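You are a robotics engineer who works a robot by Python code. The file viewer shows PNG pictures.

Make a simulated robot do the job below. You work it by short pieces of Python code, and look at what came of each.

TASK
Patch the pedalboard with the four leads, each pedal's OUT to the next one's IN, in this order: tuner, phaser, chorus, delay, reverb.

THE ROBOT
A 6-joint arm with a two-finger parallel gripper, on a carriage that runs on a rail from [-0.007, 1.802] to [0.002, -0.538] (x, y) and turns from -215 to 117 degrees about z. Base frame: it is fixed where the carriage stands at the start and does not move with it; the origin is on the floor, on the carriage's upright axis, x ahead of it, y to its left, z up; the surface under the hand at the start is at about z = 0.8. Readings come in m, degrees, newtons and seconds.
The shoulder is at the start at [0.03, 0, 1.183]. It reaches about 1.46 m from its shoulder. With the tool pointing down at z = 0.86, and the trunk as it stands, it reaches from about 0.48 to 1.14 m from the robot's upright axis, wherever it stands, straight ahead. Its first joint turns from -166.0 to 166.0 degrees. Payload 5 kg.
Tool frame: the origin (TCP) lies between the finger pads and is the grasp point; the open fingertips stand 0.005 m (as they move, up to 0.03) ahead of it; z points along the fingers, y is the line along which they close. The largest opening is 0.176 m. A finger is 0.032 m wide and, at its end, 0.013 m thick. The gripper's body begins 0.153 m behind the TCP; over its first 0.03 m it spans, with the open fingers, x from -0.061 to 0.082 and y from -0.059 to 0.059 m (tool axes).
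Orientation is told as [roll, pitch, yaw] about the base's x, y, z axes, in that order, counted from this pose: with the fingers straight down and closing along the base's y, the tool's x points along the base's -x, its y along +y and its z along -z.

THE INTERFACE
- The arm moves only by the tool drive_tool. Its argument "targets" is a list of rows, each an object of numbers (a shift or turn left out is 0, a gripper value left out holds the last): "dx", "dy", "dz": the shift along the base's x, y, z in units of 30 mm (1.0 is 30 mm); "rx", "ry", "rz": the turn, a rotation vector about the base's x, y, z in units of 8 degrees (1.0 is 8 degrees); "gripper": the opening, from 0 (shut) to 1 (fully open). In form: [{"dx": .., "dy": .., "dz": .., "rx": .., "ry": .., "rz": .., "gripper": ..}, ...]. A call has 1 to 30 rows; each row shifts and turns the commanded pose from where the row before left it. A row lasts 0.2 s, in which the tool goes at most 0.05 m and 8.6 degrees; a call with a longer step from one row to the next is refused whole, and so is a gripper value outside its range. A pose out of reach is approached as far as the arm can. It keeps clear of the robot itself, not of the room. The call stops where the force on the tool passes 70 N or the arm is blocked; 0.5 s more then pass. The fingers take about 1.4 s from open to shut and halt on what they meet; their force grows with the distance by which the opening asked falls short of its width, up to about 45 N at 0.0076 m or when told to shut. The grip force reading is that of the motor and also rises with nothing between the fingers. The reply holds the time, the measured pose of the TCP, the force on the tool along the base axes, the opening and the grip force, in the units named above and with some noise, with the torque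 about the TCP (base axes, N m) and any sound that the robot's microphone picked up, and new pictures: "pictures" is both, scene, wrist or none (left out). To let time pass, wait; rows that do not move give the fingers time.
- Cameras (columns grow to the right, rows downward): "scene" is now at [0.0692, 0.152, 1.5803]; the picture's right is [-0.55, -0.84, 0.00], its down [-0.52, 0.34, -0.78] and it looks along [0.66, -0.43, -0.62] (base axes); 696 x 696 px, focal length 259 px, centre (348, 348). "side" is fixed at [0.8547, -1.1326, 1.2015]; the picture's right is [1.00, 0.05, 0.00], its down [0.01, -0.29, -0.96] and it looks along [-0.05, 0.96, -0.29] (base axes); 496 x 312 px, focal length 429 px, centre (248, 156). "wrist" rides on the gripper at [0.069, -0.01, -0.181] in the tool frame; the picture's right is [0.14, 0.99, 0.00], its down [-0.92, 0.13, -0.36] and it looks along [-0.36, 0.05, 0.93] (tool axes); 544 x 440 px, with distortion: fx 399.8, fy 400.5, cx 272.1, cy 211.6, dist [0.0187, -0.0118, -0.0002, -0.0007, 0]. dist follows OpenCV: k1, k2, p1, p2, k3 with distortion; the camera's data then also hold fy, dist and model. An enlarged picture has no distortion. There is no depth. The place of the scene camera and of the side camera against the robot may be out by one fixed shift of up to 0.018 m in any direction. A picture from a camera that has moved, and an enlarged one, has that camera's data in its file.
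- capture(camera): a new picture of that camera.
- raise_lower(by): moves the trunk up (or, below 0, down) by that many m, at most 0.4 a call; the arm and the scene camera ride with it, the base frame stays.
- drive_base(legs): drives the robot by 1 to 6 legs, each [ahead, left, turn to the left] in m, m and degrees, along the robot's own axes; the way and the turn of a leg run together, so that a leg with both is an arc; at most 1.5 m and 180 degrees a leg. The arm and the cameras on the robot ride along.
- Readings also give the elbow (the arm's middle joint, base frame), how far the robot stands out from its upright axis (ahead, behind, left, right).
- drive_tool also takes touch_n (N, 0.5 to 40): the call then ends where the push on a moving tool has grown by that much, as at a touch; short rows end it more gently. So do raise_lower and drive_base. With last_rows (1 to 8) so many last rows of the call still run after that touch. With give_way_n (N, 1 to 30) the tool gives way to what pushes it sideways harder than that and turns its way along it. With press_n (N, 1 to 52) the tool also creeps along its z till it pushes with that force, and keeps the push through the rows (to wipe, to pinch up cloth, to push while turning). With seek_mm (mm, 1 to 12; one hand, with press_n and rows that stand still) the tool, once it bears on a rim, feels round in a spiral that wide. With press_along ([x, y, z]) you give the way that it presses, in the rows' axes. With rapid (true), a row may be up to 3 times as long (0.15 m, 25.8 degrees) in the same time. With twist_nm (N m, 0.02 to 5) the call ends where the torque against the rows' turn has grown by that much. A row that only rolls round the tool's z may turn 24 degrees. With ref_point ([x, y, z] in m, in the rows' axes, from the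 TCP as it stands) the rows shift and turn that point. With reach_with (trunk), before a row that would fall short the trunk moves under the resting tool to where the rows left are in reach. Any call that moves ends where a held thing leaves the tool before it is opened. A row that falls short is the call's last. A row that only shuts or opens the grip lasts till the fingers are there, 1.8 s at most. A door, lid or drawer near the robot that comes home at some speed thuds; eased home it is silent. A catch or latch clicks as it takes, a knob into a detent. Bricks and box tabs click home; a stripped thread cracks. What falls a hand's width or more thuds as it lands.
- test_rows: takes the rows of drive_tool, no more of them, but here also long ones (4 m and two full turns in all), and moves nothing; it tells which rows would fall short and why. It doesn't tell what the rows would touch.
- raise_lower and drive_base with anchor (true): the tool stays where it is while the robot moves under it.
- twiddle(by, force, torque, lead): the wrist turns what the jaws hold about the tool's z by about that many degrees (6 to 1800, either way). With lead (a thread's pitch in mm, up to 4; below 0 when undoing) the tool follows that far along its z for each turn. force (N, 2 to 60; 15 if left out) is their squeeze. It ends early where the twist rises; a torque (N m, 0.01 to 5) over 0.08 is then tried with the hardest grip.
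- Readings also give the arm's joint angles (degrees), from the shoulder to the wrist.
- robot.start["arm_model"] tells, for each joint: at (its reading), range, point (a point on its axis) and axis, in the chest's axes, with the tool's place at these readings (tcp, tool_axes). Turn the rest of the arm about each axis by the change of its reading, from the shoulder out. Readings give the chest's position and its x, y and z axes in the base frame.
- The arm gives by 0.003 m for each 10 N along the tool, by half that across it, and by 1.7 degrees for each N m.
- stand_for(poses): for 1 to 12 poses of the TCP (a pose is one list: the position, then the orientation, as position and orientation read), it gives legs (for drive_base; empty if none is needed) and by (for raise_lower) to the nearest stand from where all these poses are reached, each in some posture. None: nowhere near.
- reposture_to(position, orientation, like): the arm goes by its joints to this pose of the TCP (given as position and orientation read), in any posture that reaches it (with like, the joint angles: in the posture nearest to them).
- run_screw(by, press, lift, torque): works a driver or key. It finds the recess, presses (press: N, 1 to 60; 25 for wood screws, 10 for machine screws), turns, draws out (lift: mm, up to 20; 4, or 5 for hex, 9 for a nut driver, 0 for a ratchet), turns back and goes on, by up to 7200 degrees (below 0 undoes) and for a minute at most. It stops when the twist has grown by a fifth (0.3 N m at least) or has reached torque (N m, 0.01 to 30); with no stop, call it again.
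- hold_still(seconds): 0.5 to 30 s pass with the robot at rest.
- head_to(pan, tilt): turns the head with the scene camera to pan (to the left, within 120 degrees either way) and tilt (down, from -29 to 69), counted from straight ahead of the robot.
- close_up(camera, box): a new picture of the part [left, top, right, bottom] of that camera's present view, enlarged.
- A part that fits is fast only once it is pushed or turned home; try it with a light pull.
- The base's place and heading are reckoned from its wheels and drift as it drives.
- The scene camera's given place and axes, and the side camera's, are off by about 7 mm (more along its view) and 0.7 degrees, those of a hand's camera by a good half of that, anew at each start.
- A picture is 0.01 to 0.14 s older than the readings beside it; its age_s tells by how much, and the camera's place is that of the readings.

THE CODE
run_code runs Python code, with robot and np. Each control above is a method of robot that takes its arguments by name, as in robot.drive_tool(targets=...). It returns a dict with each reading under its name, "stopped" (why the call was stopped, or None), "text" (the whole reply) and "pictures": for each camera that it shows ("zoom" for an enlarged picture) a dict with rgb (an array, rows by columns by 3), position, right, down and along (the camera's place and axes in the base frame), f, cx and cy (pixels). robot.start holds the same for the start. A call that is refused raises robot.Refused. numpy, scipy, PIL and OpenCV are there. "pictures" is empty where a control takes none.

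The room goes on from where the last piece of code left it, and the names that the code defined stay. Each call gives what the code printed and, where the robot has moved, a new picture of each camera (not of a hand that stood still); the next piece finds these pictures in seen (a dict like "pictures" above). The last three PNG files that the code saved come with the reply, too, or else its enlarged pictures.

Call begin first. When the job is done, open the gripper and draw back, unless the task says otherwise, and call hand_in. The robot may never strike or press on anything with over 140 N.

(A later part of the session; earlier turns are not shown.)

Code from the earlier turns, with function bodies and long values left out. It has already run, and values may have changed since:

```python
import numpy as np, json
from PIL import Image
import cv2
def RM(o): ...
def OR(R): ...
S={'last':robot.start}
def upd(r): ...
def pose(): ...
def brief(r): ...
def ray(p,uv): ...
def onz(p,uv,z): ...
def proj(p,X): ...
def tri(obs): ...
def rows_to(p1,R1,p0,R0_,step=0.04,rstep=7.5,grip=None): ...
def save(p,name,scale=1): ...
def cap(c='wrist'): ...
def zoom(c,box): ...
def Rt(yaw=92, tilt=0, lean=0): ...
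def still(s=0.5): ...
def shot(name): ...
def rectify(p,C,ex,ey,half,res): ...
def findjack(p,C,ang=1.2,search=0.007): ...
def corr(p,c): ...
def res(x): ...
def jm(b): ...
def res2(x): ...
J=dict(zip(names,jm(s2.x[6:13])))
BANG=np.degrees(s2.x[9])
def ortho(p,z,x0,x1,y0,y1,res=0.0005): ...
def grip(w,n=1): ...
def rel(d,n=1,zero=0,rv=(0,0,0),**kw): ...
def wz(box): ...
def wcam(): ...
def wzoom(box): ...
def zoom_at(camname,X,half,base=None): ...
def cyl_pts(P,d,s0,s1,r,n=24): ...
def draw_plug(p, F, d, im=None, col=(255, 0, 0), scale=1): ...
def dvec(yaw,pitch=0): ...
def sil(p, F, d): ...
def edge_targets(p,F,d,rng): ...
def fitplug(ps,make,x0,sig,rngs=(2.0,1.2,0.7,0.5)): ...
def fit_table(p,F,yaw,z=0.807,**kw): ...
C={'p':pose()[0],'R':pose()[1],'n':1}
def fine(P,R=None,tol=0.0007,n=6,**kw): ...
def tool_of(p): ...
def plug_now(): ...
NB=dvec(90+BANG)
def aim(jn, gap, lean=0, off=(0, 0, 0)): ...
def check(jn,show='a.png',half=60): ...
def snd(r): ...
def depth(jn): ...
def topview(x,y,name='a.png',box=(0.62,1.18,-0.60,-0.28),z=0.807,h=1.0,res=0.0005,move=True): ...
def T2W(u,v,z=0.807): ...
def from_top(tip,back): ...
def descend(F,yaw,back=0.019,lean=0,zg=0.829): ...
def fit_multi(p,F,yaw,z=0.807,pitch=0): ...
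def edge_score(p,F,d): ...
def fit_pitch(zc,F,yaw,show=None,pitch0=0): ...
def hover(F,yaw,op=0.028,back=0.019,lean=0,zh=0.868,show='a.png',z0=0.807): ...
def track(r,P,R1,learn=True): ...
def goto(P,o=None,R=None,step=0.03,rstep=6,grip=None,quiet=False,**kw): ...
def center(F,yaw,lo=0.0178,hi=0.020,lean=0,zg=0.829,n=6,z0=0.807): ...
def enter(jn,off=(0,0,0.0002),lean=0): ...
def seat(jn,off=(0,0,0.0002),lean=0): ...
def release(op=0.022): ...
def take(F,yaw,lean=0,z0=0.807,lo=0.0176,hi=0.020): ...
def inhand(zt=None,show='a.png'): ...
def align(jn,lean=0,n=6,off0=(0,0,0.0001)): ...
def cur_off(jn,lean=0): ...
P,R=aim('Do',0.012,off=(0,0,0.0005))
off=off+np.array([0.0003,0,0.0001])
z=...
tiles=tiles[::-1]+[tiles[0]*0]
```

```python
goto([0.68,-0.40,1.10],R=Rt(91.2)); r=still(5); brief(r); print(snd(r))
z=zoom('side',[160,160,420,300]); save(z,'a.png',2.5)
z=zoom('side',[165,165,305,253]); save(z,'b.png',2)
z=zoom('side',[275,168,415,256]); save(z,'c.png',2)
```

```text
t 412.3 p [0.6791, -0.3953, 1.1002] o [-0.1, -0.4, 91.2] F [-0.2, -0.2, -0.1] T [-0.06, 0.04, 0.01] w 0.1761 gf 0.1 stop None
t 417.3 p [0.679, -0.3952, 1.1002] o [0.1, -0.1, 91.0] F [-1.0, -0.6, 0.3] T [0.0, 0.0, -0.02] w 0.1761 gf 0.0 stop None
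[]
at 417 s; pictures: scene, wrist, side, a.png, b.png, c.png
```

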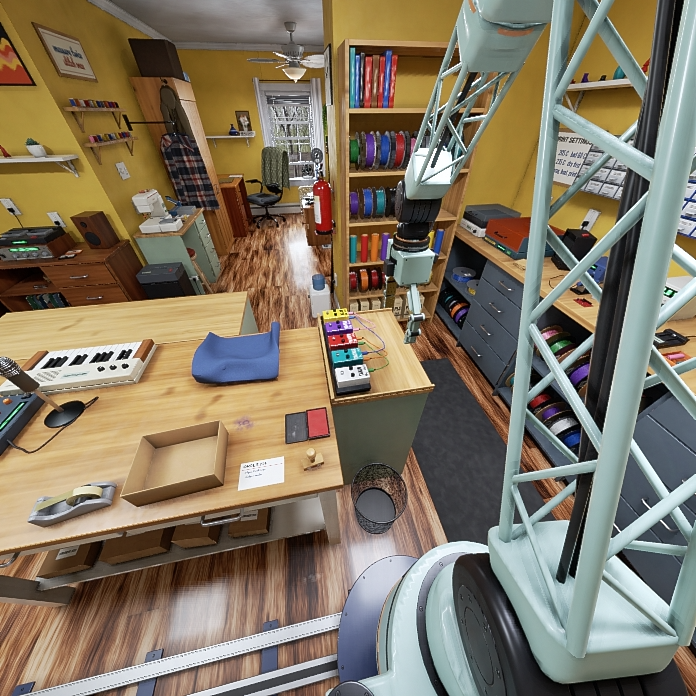

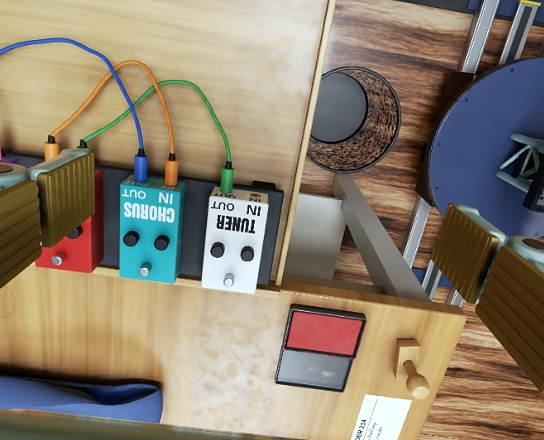

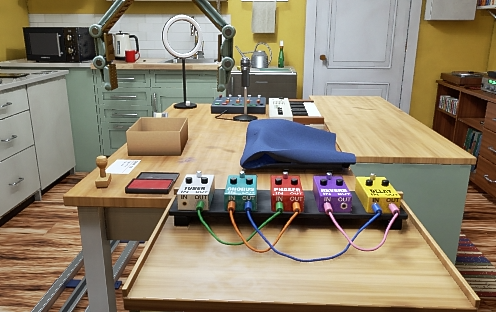

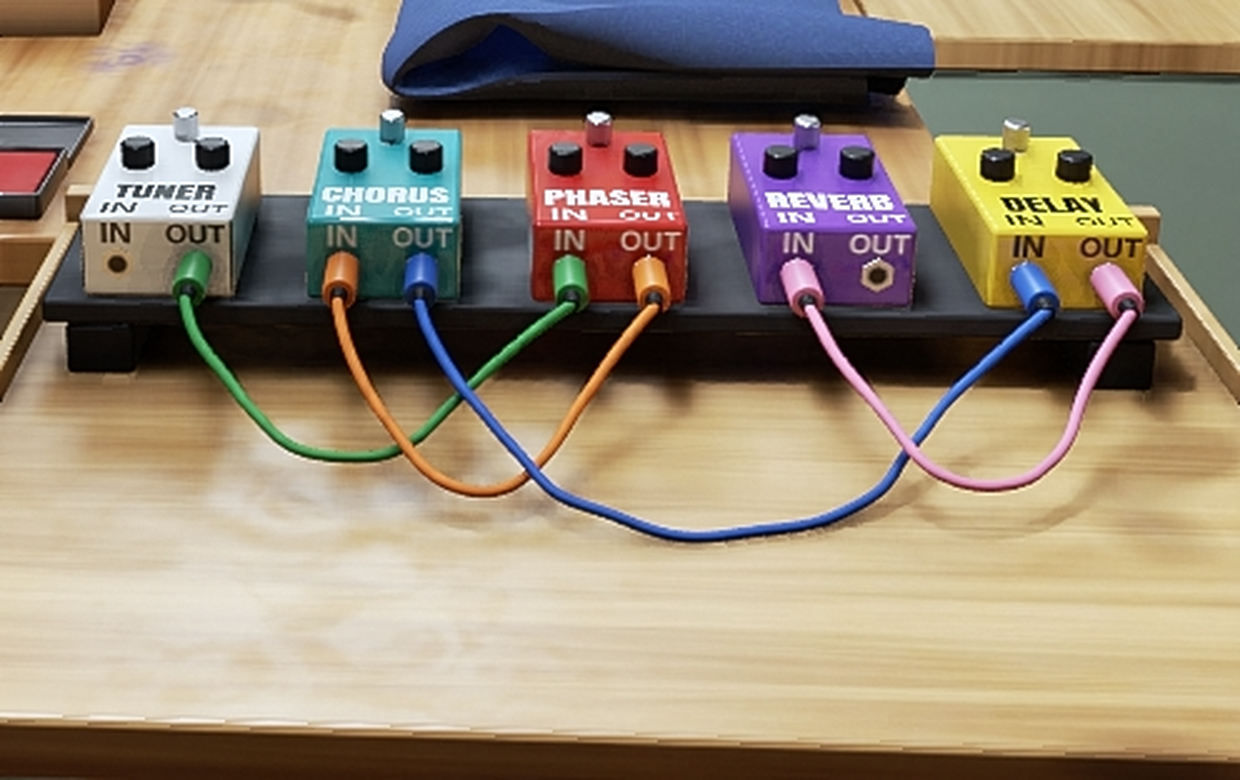

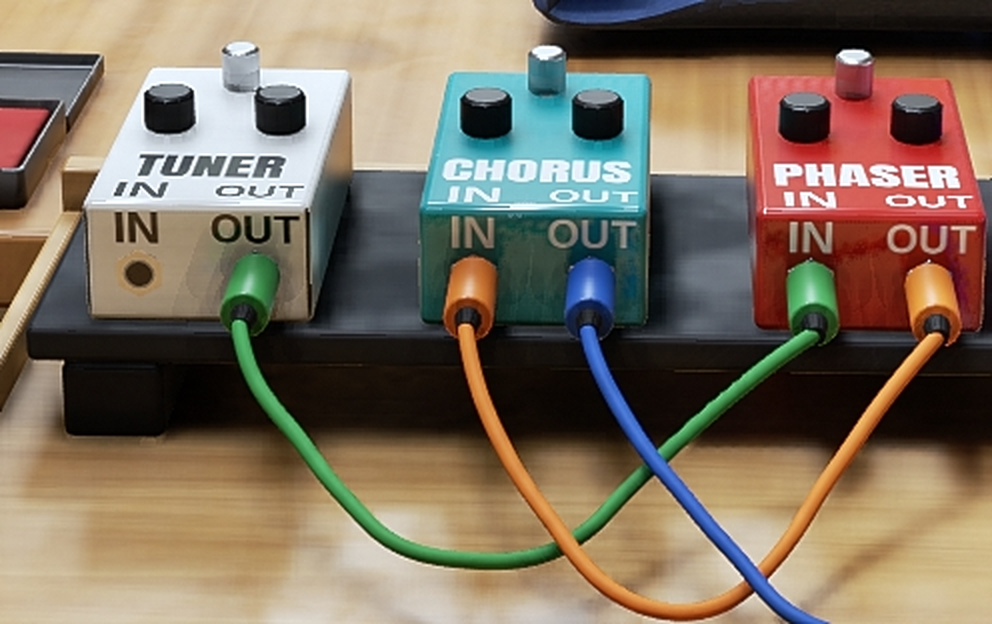

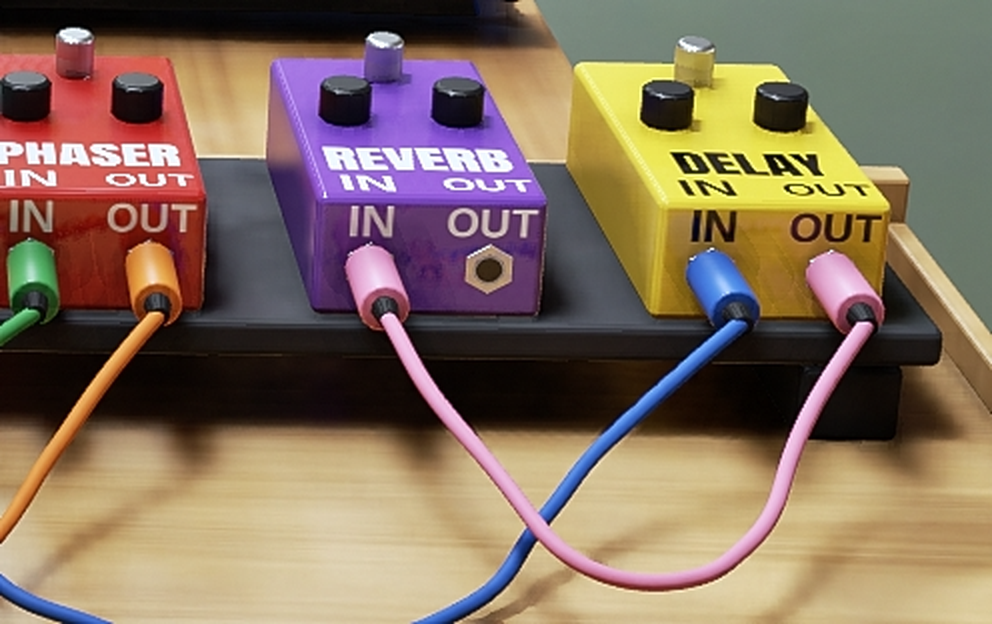

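Request:
hand_in()

```text
Handed in.
```

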